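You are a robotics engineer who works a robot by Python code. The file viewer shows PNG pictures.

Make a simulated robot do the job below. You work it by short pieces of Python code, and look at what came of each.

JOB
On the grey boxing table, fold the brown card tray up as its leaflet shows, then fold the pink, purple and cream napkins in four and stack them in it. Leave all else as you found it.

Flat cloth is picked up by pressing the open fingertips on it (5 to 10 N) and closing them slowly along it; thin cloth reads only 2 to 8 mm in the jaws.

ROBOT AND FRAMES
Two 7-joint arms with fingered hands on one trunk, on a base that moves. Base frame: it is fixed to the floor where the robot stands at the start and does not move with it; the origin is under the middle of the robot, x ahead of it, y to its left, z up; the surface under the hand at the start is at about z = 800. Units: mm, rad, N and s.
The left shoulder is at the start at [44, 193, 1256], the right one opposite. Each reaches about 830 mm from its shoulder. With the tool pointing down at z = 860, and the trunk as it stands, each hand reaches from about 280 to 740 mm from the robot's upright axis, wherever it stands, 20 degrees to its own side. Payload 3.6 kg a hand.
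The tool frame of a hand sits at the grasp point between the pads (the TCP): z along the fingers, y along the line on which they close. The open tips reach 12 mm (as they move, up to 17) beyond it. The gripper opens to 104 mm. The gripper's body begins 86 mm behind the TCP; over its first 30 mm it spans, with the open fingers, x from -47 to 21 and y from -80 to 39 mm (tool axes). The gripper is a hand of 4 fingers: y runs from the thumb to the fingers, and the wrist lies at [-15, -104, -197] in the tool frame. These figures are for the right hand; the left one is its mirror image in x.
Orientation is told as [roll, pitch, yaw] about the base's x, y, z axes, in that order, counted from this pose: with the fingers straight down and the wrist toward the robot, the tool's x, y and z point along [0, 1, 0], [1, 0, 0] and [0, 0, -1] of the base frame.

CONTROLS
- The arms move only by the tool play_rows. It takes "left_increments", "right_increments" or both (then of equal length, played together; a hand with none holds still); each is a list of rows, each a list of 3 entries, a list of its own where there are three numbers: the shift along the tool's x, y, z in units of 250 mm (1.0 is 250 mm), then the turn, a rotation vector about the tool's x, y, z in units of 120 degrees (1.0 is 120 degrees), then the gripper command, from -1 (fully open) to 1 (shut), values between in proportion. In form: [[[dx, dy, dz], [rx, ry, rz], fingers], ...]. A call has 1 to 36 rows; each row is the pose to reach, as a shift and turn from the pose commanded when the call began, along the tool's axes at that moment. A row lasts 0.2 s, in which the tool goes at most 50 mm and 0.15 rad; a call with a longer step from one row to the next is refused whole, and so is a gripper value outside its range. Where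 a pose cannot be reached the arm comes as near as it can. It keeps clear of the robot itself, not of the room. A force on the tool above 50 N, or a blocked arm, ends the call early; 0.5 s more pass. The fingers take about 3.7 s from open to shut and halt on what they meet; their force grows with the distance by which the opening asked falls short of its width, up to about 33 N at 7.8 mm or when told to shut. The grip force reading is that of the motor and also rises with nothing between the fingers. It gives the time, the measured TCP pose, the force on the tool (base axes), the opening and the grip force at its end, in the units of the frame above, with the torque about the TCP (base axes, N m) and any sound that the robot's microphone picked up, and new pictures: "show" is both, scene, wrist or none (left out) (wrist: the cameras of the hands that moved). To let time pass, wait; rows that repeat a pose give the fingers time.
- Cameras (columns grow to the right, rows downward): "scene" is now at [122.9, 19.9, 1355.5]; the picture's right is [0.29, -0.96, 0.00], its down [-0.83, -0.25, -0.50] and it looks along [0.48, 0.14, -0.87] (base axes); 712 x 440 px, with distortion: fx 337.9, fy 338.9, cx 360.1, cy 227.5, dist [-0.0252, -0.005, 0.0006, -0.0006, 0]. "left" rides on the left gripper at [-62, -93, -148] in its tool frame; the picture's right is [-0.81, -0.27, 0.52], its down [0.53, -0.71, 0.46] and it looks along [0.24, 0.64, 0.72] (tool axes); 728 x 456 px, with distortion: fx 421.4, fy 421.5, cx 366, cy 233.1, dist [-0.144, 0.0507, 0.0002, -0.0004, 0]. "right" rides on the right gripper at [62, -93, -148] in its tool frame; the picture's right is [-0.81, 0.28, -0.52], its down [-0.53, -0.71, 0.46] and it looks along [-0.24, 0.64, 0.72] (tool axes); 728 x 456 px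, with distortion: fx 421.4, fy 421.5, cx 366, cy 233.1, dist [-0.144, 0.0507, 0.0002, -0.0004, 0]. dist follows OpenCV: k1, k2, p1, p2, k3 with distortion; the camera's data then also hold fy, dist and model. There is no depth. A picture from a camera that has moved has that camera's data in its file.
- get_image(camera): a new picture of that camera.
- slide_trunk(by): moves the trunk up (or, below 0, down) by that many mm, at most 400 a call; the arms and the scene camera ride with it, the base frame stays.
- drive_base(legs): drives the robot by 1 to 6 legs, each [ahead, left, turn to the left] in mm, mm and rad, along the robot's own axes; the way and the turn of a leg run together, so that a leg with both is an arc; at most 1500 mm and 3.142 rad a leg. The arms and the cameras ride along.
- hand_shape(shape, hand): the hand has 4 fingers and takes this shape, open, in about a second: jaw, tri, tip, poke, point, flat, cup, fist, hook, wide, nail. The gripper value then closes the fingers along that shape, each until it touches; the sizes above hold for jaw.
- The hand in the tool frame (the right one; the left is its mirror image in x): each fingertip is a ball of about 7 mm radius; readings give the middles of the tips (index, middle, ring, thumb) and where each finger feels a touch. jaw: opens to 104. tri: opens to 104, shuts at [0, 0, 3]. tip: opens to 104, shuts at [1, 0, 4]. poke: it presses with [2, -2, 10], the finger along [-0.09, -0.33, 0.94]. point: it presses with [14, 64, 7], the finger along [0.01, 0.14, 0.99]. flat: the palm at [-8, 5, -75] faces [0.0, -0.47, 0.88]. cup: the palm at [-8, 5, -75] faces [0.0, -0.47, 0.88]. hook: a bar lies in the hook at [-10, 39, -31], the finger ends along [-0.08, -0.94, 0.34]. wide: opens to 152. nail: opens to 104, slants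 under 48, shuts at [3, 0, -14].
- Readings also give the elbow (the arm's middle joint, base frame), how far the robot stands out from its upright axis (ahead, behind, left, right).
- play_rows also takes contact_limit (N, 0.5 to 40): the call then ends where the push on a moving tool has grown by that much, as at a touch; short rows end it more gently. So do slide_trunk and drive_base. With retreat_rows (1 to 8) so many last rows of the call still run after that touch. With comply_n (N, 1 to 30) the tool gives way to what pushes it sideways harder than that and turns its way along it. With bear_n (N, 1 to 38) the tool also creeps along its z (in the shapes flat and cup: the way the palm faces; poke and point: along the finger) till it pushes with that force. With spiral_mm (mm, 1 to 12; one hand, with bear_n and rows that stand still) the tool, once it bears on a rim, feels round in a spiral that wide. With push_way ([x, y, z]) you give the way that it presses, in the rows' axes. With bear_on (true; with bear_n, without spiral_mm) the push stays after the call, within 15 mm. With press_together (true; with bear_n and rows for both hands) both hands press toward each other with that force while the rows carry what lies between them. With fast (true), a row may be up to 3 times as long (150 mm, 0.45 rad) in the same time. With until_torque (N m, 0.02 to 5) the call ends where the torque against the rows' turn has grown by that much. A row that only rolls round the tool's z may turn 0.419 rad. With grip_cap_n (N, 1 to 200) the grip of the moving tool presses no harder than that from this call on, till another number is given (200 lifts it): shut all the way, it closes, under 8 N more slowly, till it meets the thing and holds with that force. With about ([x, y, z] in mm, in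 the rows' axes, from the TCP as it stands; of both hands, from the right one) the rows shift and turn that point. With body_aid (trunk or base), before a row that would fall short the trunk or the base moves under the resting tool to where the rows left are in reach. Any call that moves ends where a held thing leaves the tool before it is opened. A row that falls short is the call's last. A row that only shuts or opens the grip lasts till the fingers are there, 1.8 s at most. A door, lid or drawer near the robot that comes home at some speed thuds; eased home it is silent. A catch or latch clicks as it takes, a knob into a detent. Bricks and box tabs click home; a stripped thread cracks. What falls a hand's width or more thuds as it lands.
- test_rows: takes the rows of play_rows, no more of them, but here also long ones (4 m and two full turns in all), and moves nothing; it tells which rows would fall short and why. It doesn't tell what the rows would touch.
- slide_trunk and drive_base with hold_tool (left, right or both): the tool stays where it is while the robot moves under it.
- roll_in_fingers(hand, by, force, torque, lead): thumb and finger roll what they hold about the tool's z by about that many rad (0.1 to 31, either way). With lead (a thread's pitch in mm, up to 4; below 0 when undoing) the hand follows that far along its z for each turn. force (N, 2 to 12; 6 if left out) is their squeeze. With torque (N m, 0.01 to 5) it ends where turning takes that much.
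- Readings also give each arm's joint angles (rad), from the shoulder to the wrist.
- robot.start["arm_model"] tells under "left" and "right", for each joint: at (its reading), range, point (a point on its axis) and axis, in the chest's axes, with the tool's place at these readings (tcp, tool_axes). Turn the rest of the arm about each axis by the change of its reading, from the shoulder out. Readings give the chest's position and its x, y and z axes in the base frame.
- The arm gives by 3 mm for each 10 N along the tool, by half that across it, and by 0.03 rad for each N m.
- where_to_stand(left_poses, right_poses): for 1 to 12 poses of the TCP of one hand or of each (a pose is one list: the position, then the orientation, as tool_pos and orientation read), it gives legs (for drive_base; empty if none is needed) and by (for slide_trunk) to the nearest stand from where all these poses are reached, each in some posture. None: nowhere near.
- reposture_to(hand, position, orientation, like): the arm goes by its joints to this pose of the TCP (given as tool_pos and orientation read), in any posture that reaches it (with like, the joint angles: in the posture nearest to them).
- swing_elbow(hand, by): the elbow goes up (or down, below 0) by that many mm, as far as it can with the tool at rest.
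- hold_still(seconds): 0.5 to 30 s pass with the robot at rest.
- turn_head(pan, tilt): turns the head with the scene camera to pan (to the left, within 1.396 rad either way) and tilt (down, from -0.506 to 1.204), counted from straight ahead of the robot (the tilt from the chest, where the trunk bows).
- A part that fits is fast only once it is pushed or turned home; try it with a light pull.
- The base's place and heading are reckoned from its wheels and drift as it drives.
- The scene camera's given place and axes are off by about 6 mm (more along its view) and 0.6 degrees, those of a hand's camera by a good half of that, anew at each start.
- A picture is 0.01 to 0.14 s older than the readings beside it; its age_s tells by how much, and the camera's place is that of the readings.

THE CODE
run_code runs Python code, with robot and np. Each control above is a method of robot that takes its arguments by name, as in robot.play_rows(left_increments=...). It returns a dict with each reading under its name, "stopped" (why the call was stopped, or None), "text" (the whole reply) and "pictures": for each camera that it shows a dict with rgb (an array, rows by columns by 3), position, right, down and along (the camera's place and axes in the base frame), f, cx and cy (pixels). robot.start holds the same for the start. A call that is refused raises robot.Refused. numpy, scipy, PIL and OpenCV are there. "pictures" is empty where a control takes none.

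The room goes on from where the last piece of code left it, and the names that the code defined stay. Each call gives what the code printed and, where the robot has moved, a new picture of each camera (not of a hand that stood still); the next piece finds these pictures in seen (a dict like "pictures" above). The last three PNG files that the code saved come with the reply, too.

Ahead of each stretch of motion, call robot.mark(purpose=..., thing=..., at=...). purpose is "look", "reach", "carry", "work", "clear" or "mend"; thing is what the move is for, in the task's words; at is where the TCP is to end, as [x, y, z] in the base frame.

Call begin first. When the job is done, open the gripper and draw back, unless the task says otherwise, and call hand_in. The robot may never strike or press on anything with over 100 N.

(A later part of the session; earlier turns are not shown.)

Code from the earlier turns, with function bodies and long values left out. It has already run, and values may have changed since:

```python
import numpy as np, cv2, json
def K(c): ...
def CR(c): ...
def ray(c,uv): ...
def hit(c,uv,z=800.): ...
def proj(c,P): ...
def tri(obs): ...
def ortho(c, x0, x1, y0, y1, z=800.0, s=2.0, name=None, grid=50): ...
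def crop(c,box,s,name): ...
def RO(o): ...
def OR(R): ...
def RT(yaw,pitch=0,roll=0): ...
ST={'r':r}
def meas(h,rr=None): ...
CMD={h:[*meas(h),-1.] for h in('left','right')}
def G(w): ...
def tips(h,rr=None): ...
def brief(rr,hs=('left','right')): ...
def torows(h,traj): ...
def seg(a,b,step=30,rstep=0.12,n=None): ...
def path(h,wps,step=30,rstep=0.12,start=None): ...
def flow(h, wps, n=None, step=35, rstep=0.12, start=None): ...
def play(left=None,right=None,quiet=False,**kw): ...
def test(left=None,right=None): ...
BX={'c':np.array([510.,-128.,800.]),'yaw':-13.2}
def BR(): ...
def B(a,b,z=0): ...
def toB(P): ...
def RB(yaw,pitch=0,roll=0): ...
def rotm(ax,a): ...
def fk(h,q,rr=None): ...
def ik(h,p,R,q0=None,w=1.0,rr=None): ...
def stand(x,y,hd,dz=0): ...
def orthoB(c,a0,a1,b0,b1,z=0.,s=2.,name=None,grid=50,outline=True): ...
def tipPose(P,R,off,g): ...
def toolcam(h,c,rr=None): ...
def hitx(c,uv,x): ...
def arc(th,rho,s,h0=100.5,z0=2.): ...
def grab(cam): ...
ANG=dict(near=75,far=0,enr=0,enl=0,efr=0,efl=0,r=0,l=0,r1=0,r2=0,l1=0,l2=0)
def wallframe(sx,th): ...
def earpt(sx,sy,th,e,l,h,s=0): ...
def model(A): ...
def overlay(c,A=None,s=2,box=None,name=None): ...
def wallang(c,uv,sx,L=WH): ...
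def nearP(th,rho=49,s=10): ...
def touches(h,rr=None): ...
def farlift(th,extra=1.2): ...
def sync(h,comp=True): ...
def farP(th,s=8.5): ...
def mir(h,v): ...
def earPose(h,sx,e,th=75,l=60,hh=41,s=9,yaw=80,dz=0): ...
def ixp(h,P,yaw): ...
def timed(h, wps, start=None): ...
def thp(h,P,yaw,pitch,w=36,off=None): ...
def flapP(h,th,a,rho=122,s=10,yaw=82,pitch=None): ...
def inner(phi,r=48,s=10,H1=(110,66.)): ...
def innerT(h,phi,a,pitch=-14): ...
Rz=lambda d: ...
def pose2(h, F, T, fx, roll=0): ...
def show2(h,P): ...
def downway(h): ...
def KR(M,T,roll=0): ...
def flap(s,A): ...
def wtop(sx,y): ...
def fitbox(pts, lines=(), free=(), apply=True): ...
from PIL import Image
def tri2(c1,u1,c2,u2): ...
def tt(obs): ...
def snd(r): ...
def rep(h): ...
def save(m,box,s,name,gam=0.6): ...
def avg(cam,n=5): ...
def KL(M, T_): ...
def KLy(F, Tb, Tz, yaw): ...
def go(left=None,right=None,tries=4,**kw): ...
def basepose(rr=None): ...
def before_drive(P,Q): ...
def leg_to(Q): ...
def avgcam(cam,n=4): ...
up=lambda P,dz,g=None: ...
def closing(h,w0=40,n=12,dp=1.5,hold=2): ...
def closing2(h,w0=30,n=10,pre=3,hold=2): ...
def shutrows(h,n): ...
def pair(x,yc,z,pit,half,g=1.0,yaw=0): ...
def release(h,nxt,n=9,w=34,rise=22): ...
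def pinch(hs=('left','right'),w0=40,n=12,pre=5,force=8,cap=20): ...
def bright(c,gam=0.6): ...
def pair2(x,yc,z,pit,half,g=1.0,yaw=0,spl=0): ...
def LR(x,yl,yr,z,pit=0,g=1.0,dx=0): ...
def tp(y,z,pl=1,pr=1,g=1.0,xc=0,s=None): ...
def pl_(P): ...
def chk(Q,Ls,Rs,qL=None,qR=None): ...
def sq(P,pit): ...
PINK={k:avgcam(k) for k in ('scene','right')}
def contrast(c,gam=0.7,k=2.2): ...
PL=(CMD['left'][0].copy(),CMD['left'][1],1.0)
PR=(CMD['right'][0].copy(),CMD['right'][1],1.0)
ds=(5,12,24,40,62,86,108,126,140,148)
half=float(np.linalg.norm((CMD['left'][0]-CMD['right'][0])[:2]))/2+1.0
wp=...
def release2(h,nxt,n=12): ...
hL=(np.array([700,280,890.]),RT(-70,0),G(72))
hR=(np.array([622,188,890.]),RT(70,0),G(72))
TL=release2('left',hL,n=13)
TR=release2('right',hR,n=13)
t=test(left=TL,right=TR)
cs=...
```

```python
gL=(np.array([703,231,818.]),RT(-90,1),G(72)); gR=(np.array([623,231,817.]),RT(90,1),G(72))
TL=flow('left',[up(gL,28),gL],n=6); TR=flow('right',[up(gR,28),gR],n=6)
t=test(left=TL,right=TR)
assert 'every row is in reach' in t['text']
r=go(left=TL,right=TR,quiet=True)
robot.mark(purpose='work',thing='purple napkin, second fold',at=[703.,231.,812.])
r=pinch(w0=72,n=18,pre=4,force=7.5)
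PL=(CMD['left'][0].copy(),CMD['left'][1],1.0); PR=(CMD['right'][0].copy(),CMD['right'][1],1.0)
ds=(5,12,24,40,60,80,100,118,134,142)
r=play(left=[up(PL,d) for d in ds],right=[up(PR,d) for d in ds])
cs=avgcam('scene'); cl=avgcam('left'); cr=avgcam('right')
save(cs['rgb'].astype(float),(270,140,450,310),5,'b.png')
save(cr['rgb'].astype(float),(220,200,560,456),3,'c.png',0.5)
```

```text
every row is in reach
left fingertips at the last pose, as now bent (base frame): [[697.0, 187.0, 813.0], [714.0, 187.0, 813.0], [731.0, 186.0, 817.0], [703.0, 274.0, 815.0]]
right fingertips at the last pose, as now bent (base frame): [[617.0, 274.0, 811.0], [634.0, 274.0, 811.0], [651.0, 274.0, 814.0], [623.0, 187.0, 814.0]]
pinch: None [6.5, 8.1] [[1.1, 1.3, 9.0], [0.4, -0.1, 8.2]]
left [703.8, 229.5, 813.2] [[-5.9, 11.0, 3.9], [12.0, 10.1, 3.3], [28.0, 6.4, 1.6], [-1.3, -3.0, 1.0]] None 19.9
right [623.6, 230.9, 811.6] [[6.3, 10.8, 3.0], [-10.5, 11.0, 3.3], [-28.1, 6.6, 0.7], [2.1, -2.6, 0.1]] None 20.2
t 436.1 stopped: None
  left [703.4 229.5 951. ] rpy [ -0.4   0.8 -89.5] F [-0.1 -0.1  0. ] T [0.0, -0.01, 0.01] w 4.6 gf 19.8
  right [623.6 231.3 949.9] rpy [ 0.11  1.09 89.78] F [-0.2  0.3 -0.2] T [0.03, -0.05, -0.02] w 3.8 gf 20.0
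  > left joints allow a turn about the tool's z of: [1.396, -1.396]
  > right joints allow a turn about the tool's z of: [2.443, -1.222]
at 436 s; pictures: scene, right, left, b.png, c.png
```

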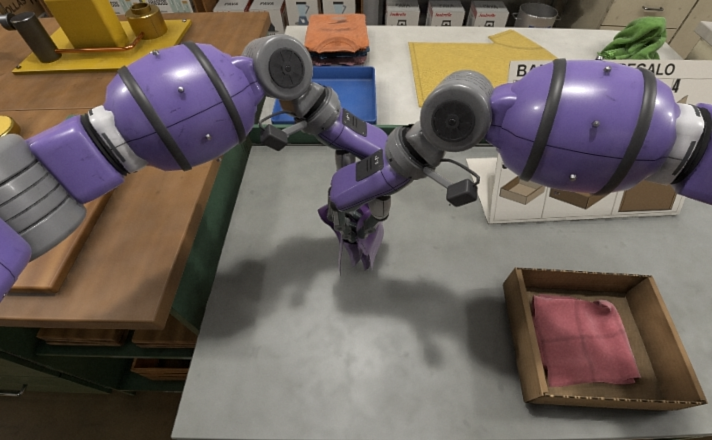

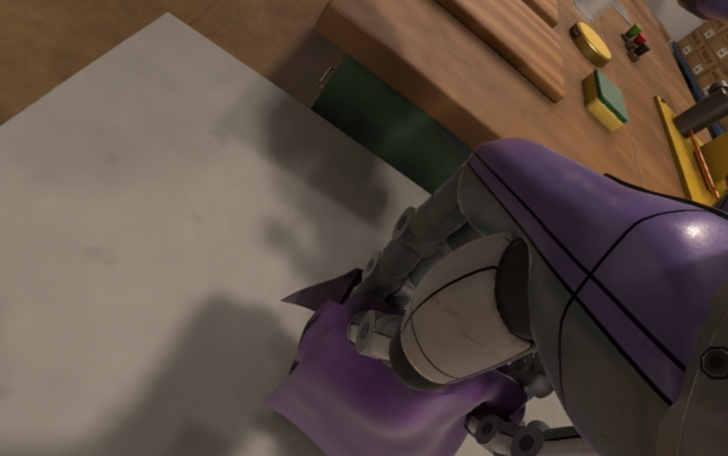

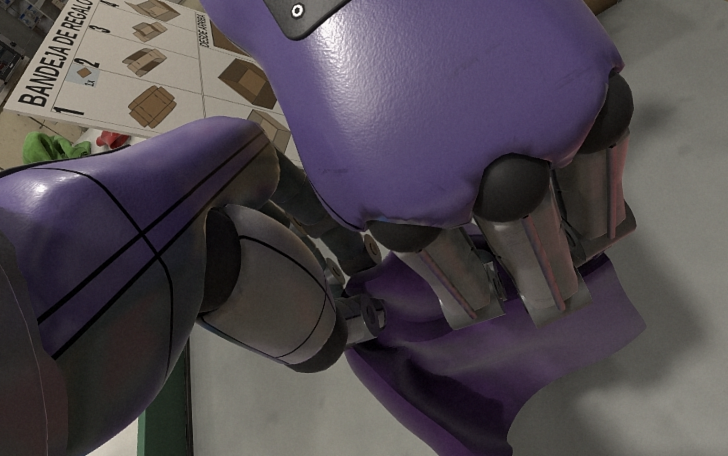

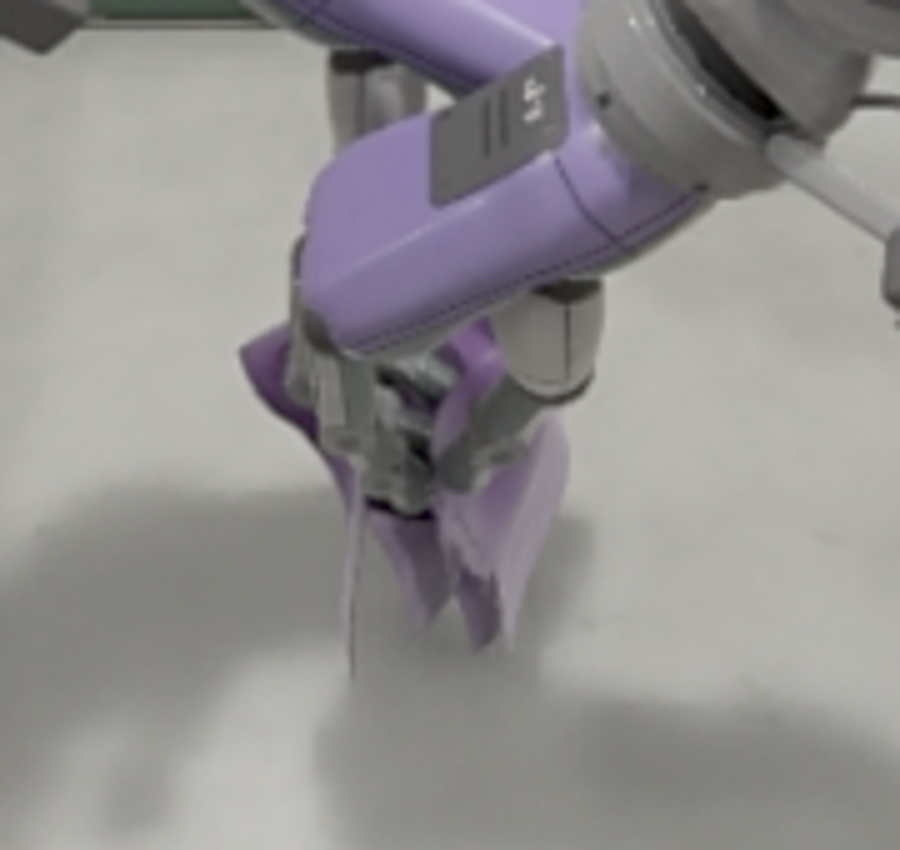

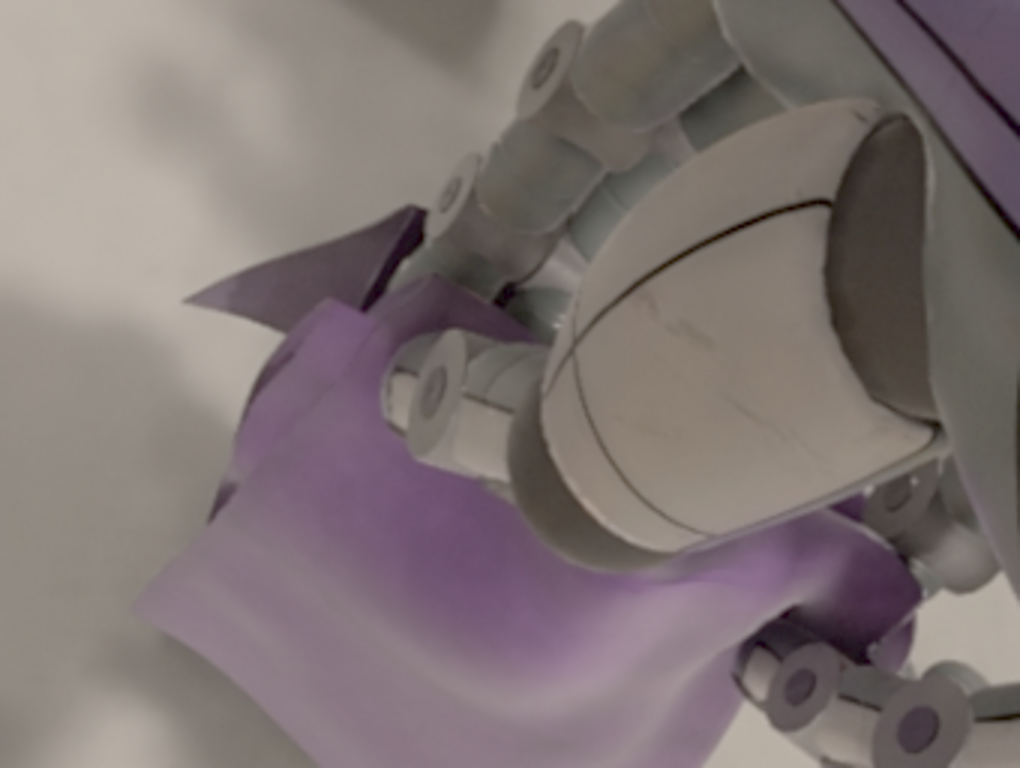

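```python
save(cs['rgb'].astype(float),(495,255,712,415),5,'a.png',0.7)
save(PINK['scene']['rgb'].astype(float),(365,205,545,345),5,'b.png',0.7)
Image.fromarray(bright(PINK['right'])['rgb']).resize((1456,912),Image.BICUBIC).save('c.png')
```

```text
at 436 s; pictures: a.png, b.png, c.png
```

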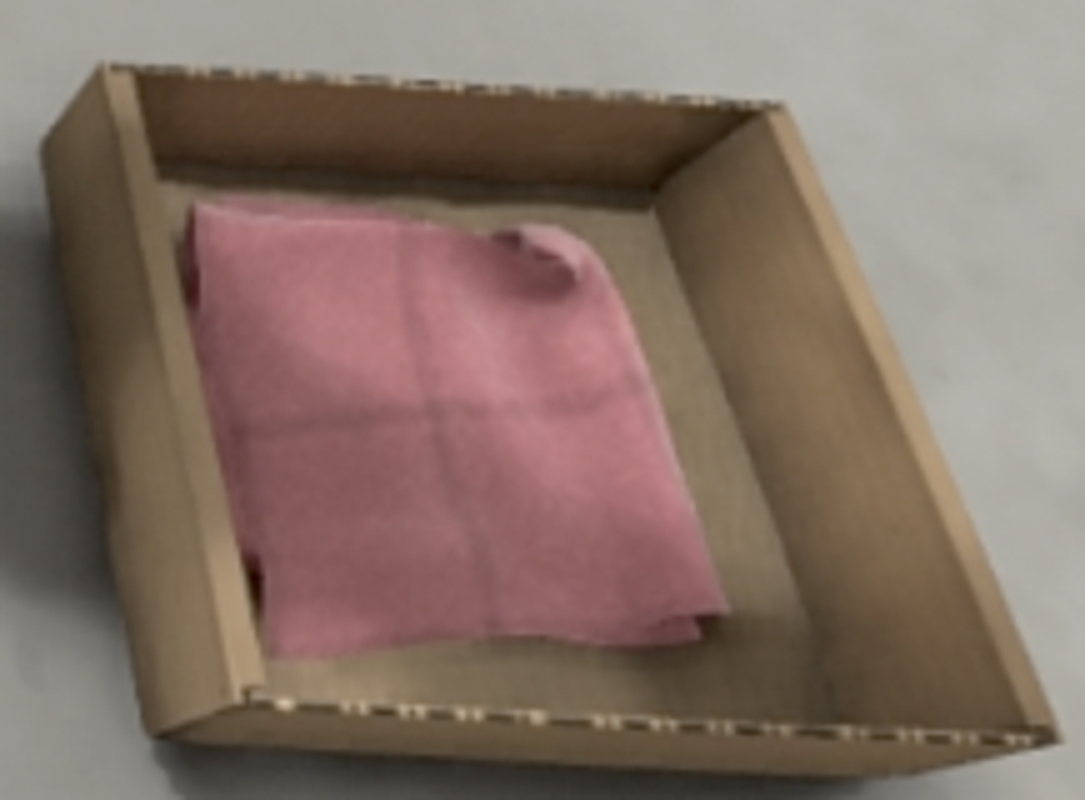

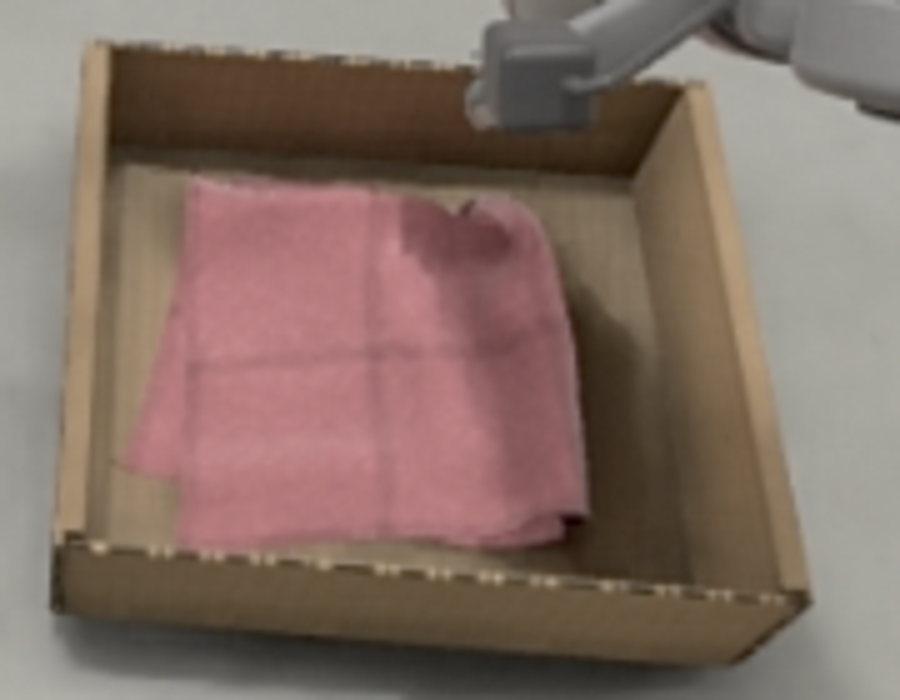

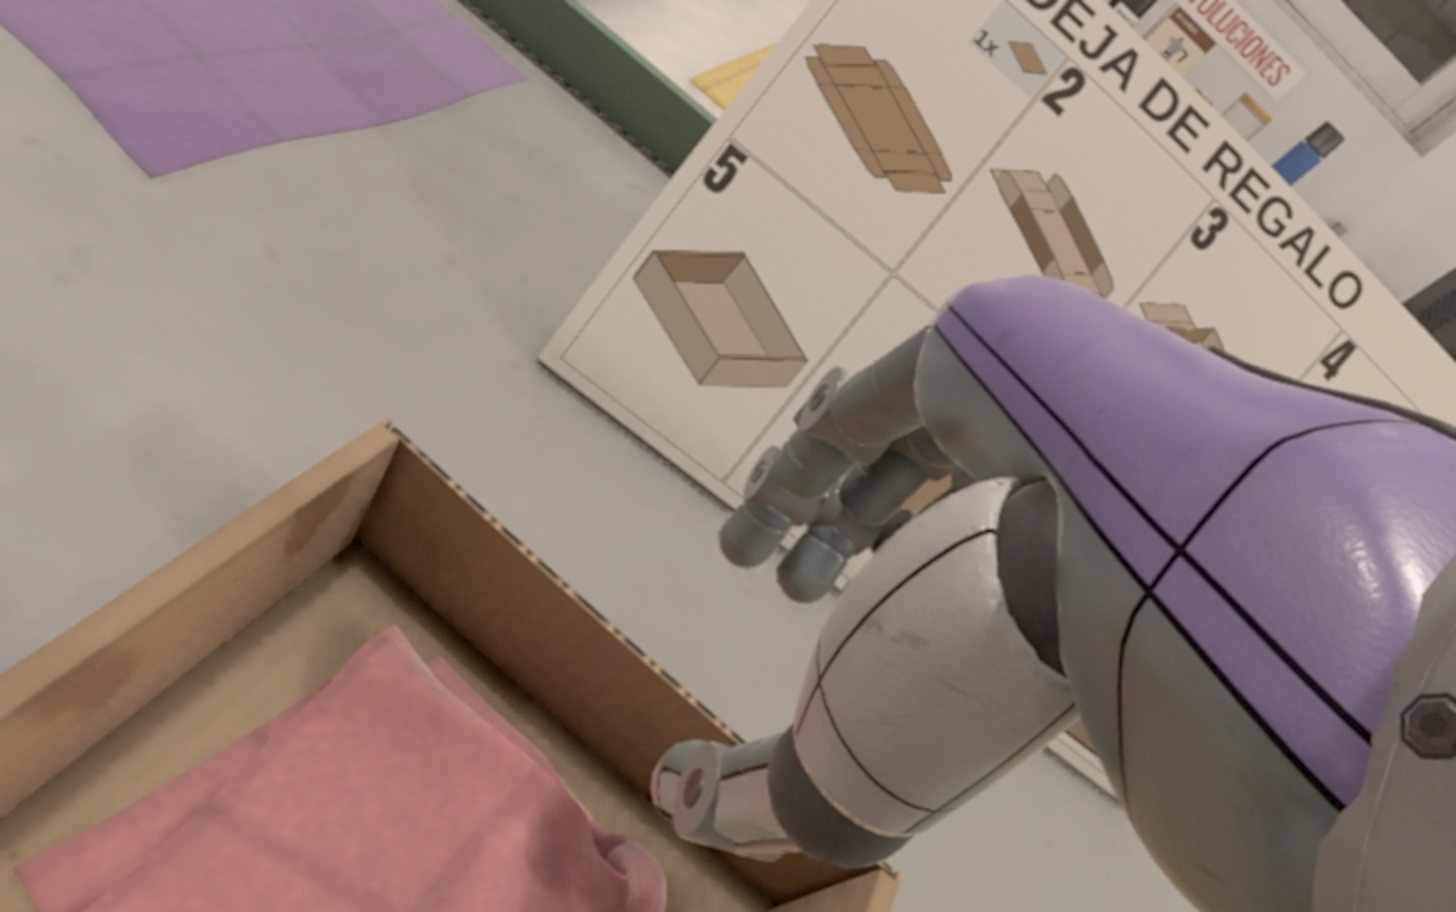

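```python
robot.mark(purpose='carry',thing='purple napkin',at=[543.,-177.,830.])
r=robot.drive_base(legs=[leg_to((91,15,0.0))]); ST['r']=r
print(r['stopped'],r['robot x, y, heading'])
sync('left'); sync('right'); CMD['left'][2]=CMD['right'][2]=1.0
print(toB(CMD['left'][0]),toB(CMD['right'][0]))
cs=avgcam('scene'); cl=avgcam('left'); cr=avgcam('right')
overlay(cs,ANG,s=5,box=(345,195,555,350),name='a.png')
```

```text
None [91.1, 13.0, -0.003]
[ 72.8  148.02 151.7 ] [ -6.85 144.75 150.6 ]
at 440 s; pictures: scene, right, left, a.png
```

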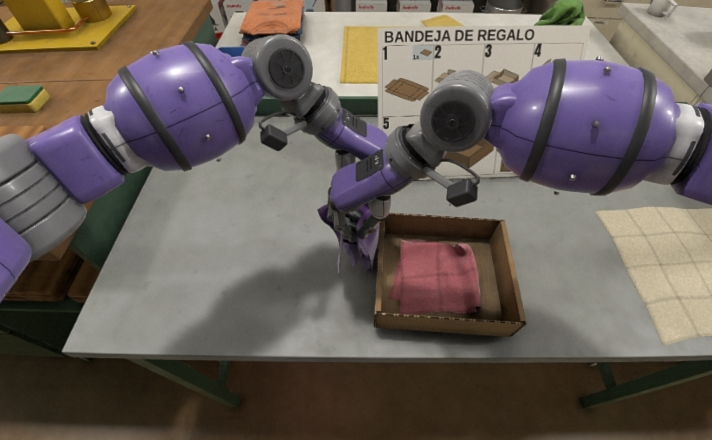

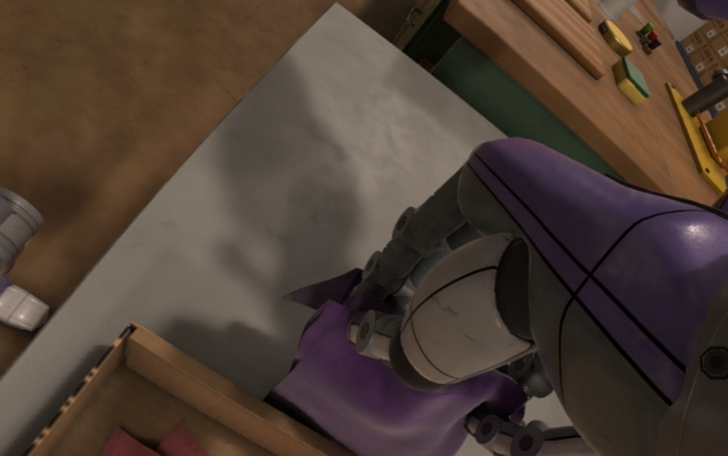

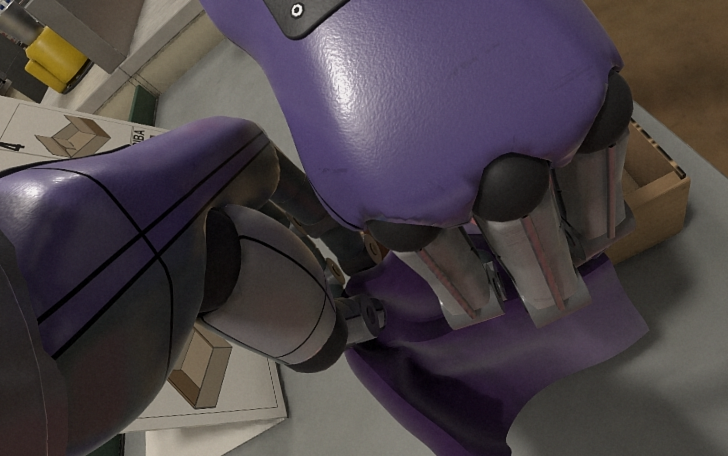

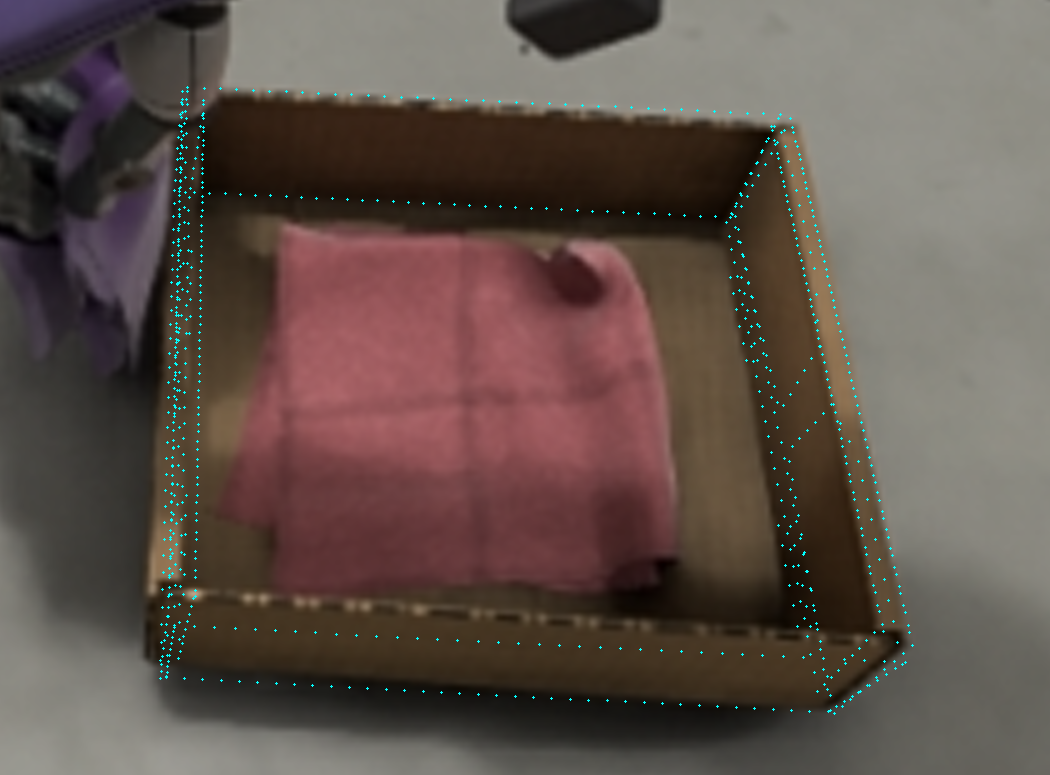

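```python
sep=float(np.linalg.norm((CMD['left'][0]-CMD['right'][0])[:2])); print(sep)
BX['c']=np.array([506.,-136.,799.]); BX['yaw']=-3.3
xc=3
wp=[tp(135,150,xc=12),tp(105,148,xc=xc),tp(58,132,3,1,xc=xc),tp(20,98,6,1,xc=xc),tp(-12,60,9,2,xc=xc),tp(-28,40,10,3,xc=xc),tp(-35,33,10,4,xc=xc)]
TL=flow('left',[w[0] for w in wp],n=19); TR=flow('right',[w[1] for w in wp],n=19)
t=test(left=TL,right=TR)
if 'every row is in reach' in t['text']:
    r=play(left=TL,right=TR)
    cs=avgcam('scene'); cl=avgcam('left'); cr=avgcam('right')
    save(cr['rgb'].astype(float),(280,110,580,456),3,'a.png',0.5)
    orthoB(bright(cs,0.5),-120,120,-120,120,14,3.5,'b.png',grid=20)
```

```text
79.71605860803712
every row is in reach
left fingertips at the last pose, as now bent (base frame): [[538.0, -184.0, 826.0], [557.0, -182.0, 828.0], [574.0, -180.0, 830.0], [545.0, -173.0, 832.0]]
right fingertips at the last pose, as now bent (base frame): [[463.0, -157.0, 828.0], [478.0, -161.0, 828.0], [495.0, -167.0, 832.0], [465.0, -172.0, 832.0]]
t 444.3 stopped: None
  left [ 546.  -174.1  832.2] rpy [  0.     9.8  -93.28] F [-0.1  0.   0.3] T [0.02, -0.02, 0.02] w 4.6 gf 19.6
  right [ 466.4 -169.2  832.1] rpy [-0.11  4.13 86.69] F [ 0.2 -0.2 -0.2] T [0.1, 0.0, 0.01] w 3.8 gf 20.6
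  > left joints allow a turn about the tool's z of: [0.175, -1.222]
  > right joints allow a turn about the tool's z of: [2.443, -0.873]
at 444 s; pictures: scene, right, left, a.png, b.png
```

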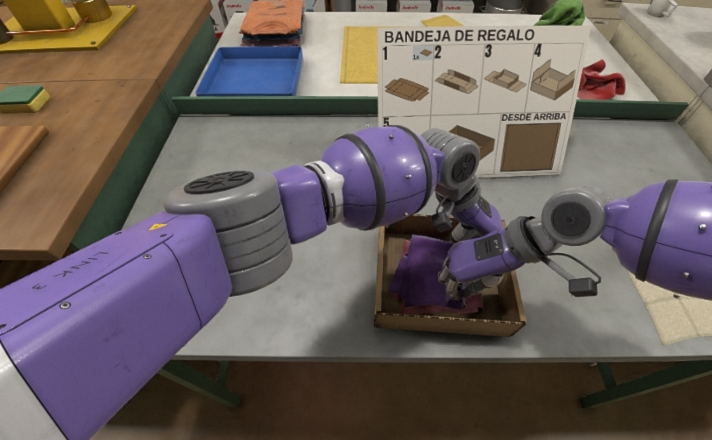

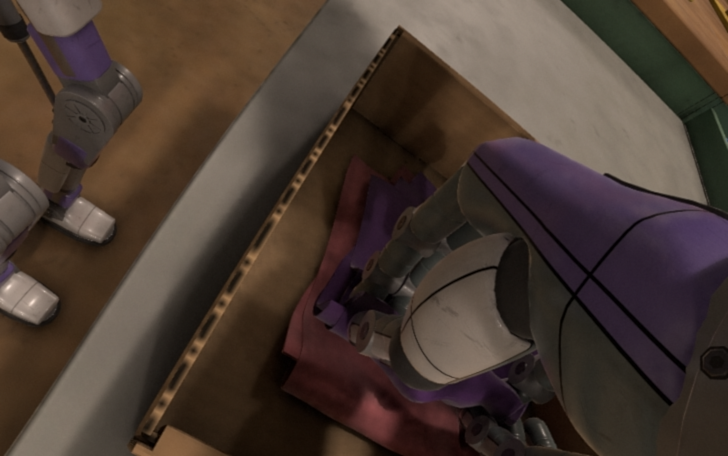

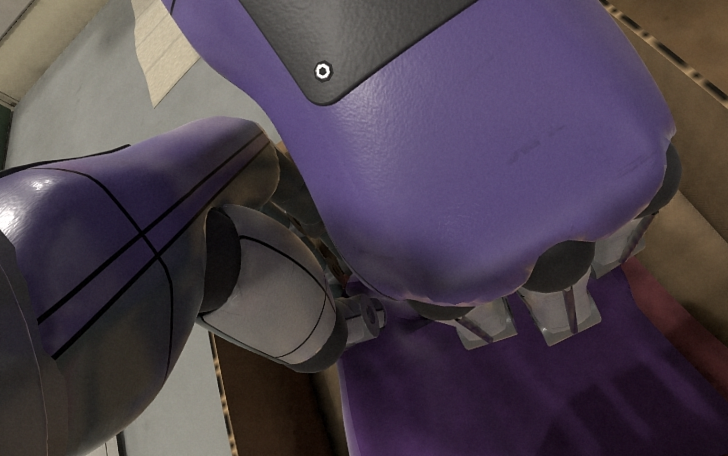

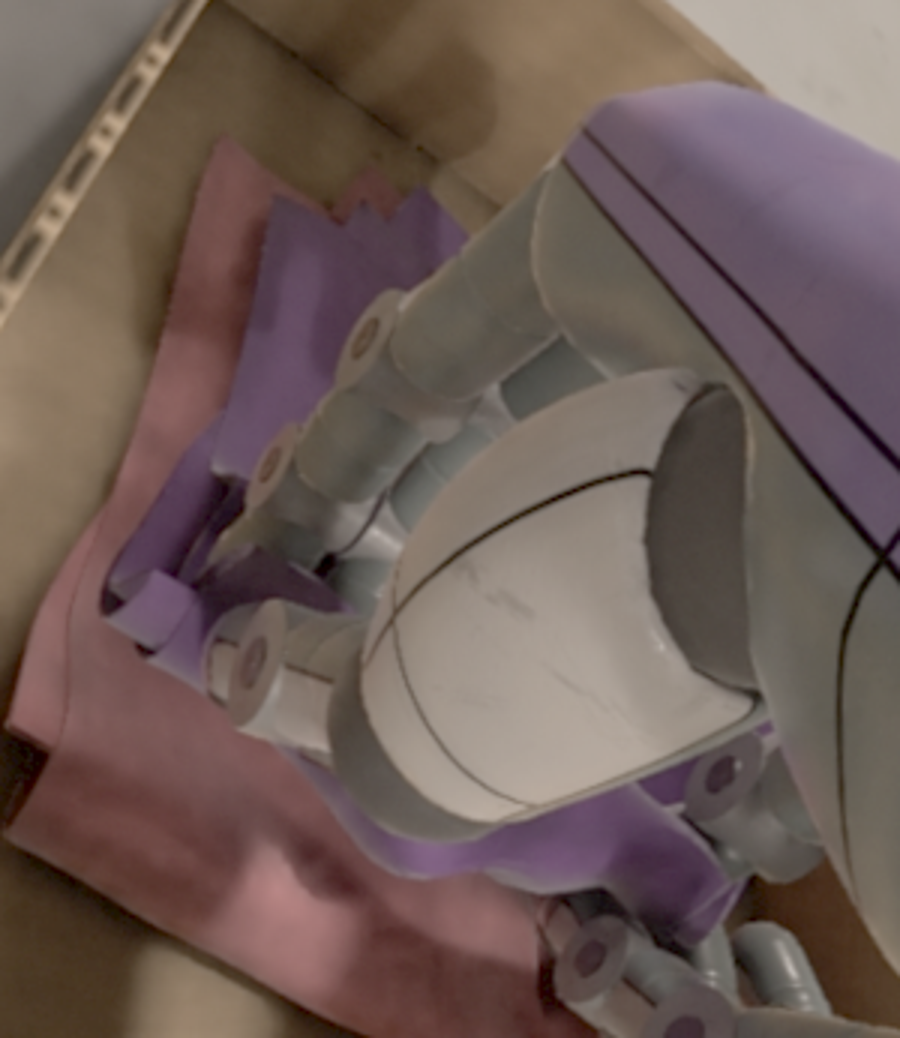

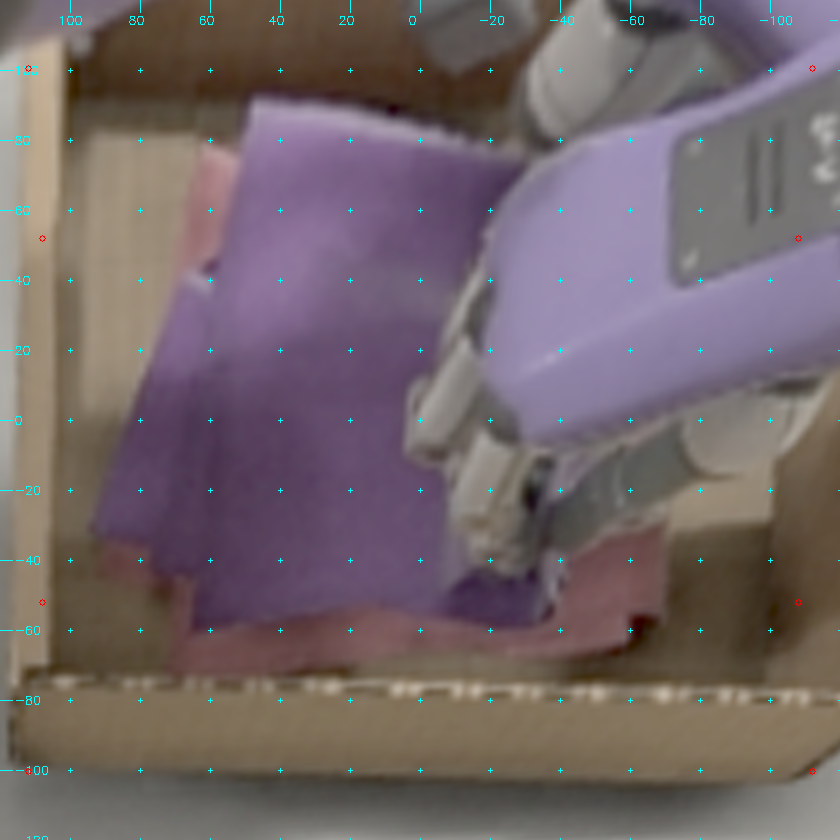

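```python
ws=[(-35,32,10),(-36,32,18),(-37,33,26),(-38,34,34),(-39,38,38),(-39,48,38),(-39,66,38),(-39,90,38),(-39,112,38)]
TL=[tp(y-1,z,10,4,G(w),xc=xc)[0] for y,z,w in ws]; TR=[tp(y,z,10,4,G(w),xc=xc)[1] for y,z,w in ws]
robot.mark(purpose='clear',thing='purple napkin',at=[float(v) for v in TL[-1][0]])
r=go(left=TL,right=TR)
cs=avgcam('scene'); cl=avgcam('left'); cr=avgcam('right')
save(cr['rgb'].astype(float),(200,160,600,456),3,'a.png',0.5)
orthoB(bright(cs,0.5),-120,120,-120,120,14,3.5,'b.png',grid=20)
```

```text
t 446.7 stopped: None
  left [ 546.3 -178.6  911. ] rpy [  0.     9.8  -93.28] F [0.1 0.2 0.1] T [-0.01, 0.0, 0.0] w 37.0 gf 0.0
  right [ 466.2 -173.7  911.2] rpy [-0.11  4.13 86.57] F [-0.5 -0.2 -0.4] T [0.06, -0.08, -0.03] w 38.1 gf 0.1
  > left joints allow a turn about the tool's z of: [0.349, -1.222]
  > right joints allow a turn about the tool's z of: [2.618, -0.873]
at 447 s; pictures: scene, right, left, a.png, b.png
```

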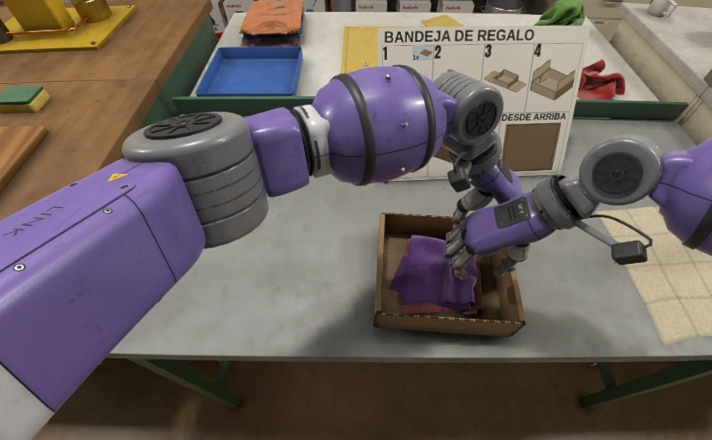

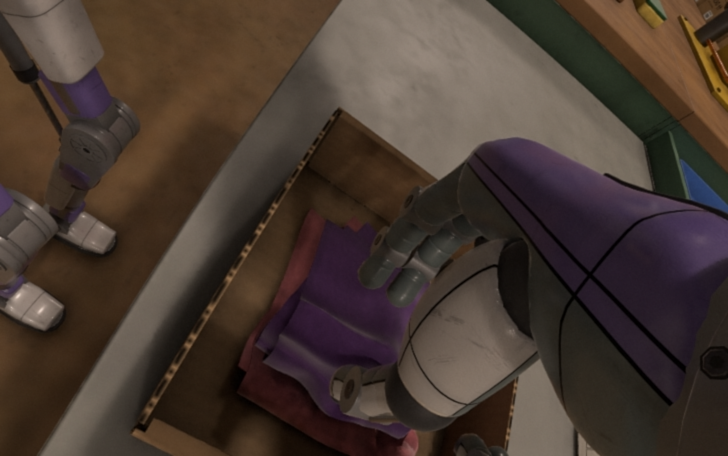

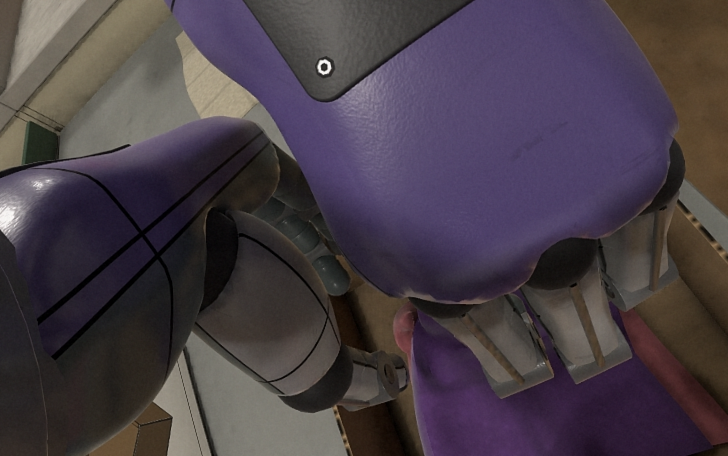

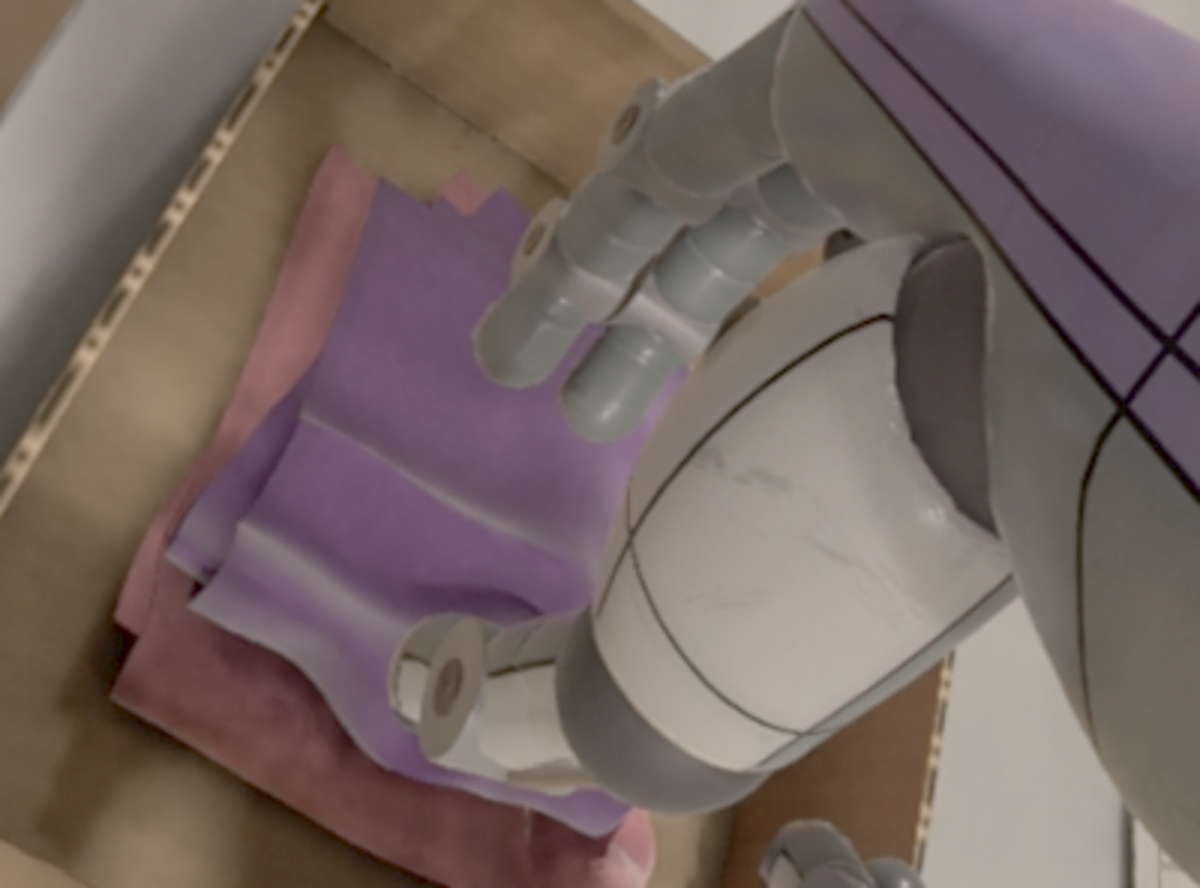

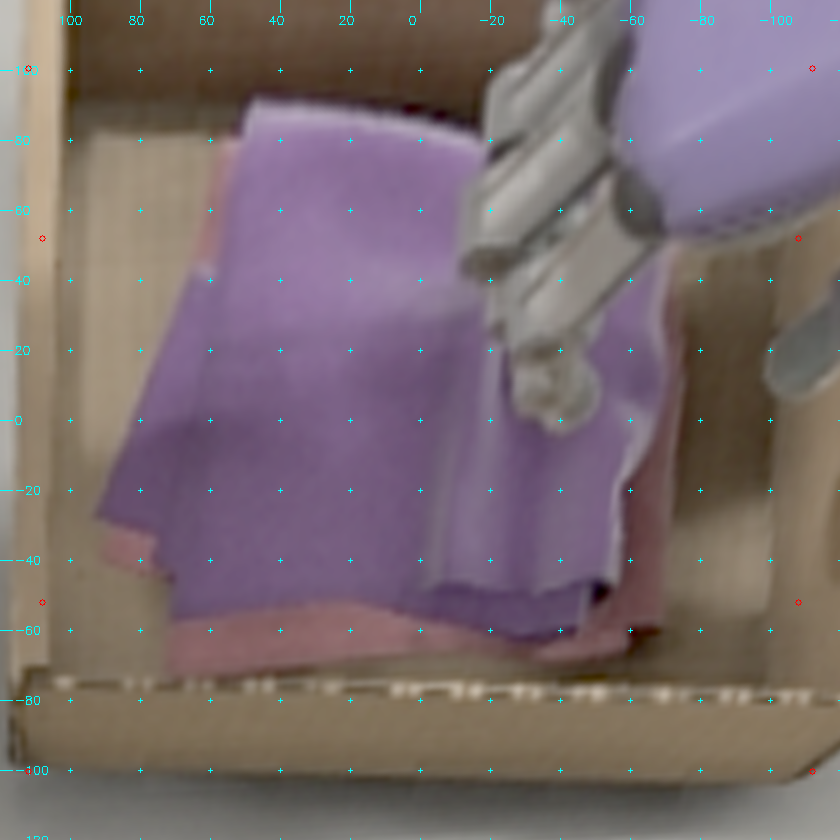

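```python
Q=(91,-480,0.0)
sync('left'); sync('right')
HL=before_drive((np.array([480,-420,950.]),RT(-10,-3),G(60)),Q); HR=before_drive((np.array([480,-790,950.]),RT(10,-3),G(60)),Q)
TL=flow('left',[(CMD['left'][0]+np.array([0,45,30.]),RT(-80,5),G(44)),HL],n=14)
TR=flow('right',[(CMD['right'][0]+np.array([0,-20,25.]),RT(80,2),G(44)),HR],n=14)
t=test(left=TL,right=TR); print(HL[0],HR[0])
assert 'every row is in reach' in t['text']
robot.mark(purpose='reach',thing='cream napkin',at=[535.,-520.,815.])
r=go(left=TL,right=TR)
PURP={k:avgcam(k) for k in ('scene','left','right')}
save(PURP['scene']['rgb'].astype(float),(365,205,545,345),5,'a.png',0.7)
```

```text
every row is in reach
left fingertips at the last pose, as now bent (base frame): [[505.0, 60.0, 948.0], [508.0, 77.0, 948.0], [511.0, 94.0, 951.0], [454.0, 76.0, 946.0]]
right fingertips at the last pose, as now bent (base frame): [[505.0, -288.0, 948.0], [508.0, -304.0, 948.0], [511.0, -321.0, 952.0], [453.0, -303.0, 946.0]]
[480.18  71.53 950.  ] [ 479.07 -298.47  950.  ]
t 450.0 stopped: None
  left [480.2  71.1 950.8] rpy [  0.11  -2.98 -10.08] F [ 0.  -0.1  0.3] T [0.02, 0.03, 0.01] w 59.1 gf 0.2
  right [ 479.5 -297.9  949.6] rpy [ 0.17 -2.92  9.91] F [-0.4 -0.1  0.1] T [0.03, -0.05, 0.0] w 58.6 gf 0.0
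  > left joints allow a turn about the tool's z of: [4.363, -0.524]
  > right joints allow a turn about the tool's z of: [2.094, -0.175]
at 450 s; pictures: scene, right, left, a.png
```

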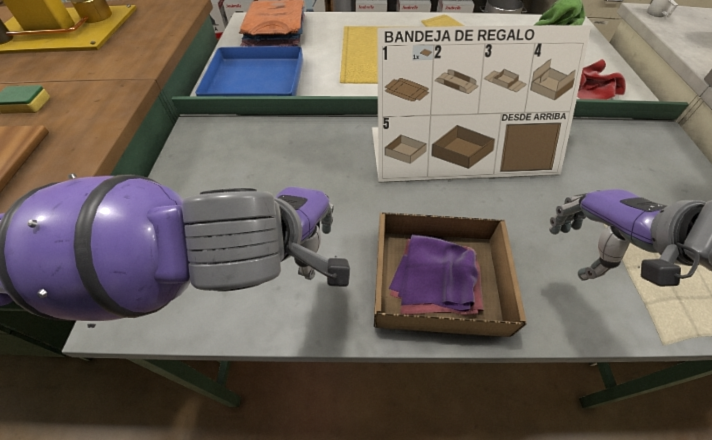

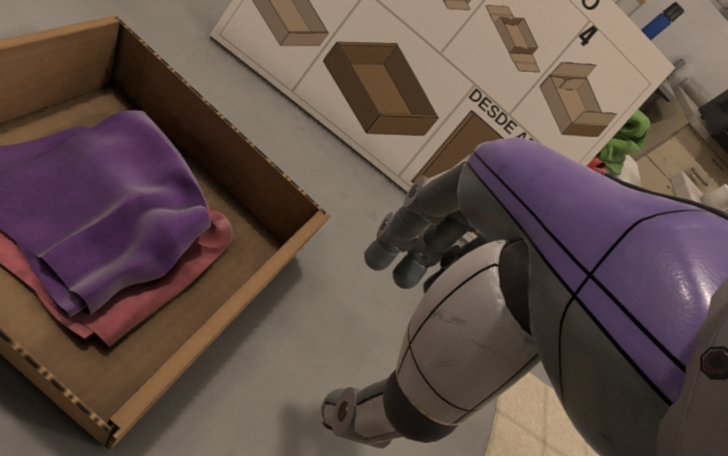

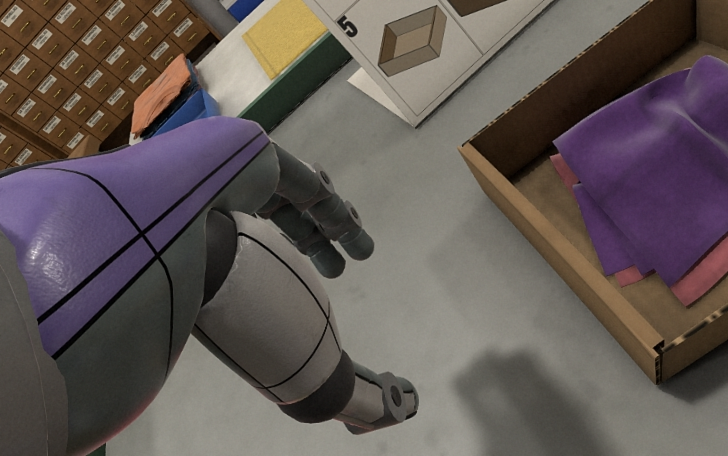

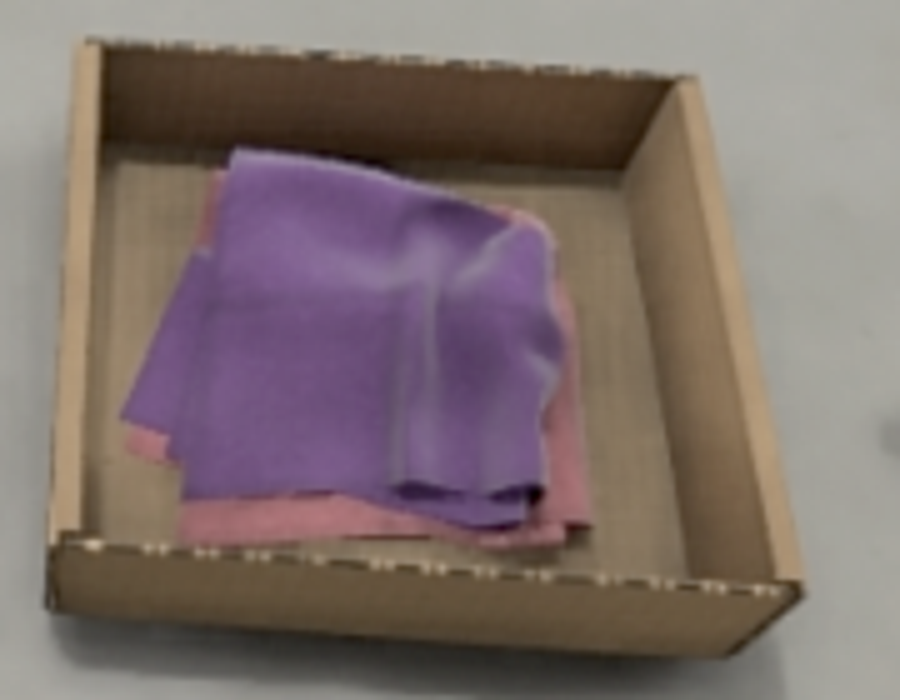

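```python
r=robot.drive_base(legs=[leg_to(Q)]); ST['r']=r
print(r['stopped'],r['robot x, y, heading']); sync('left'); sync('right')
cs=avgcam('scene'); cl=avgcam('left'); cr=avgcam('right')
ortho(contrast(cl,1.0),350,710,-820,-460,800.5,2.5,'a.png',grid=20)
ortho(contrast(cr,1.0),350,710,-820,-460,800.5,2.5,'b.png',grid=20)
ortho(contrast(cs,1.0),350,710,-820,-460,800.5,2.5,'c.png',grid=20)
```

```text
None [89.7, -490.7, 0.007]
at 455 s; pictures: scene, right, left, a.png, b.png, c.png
```

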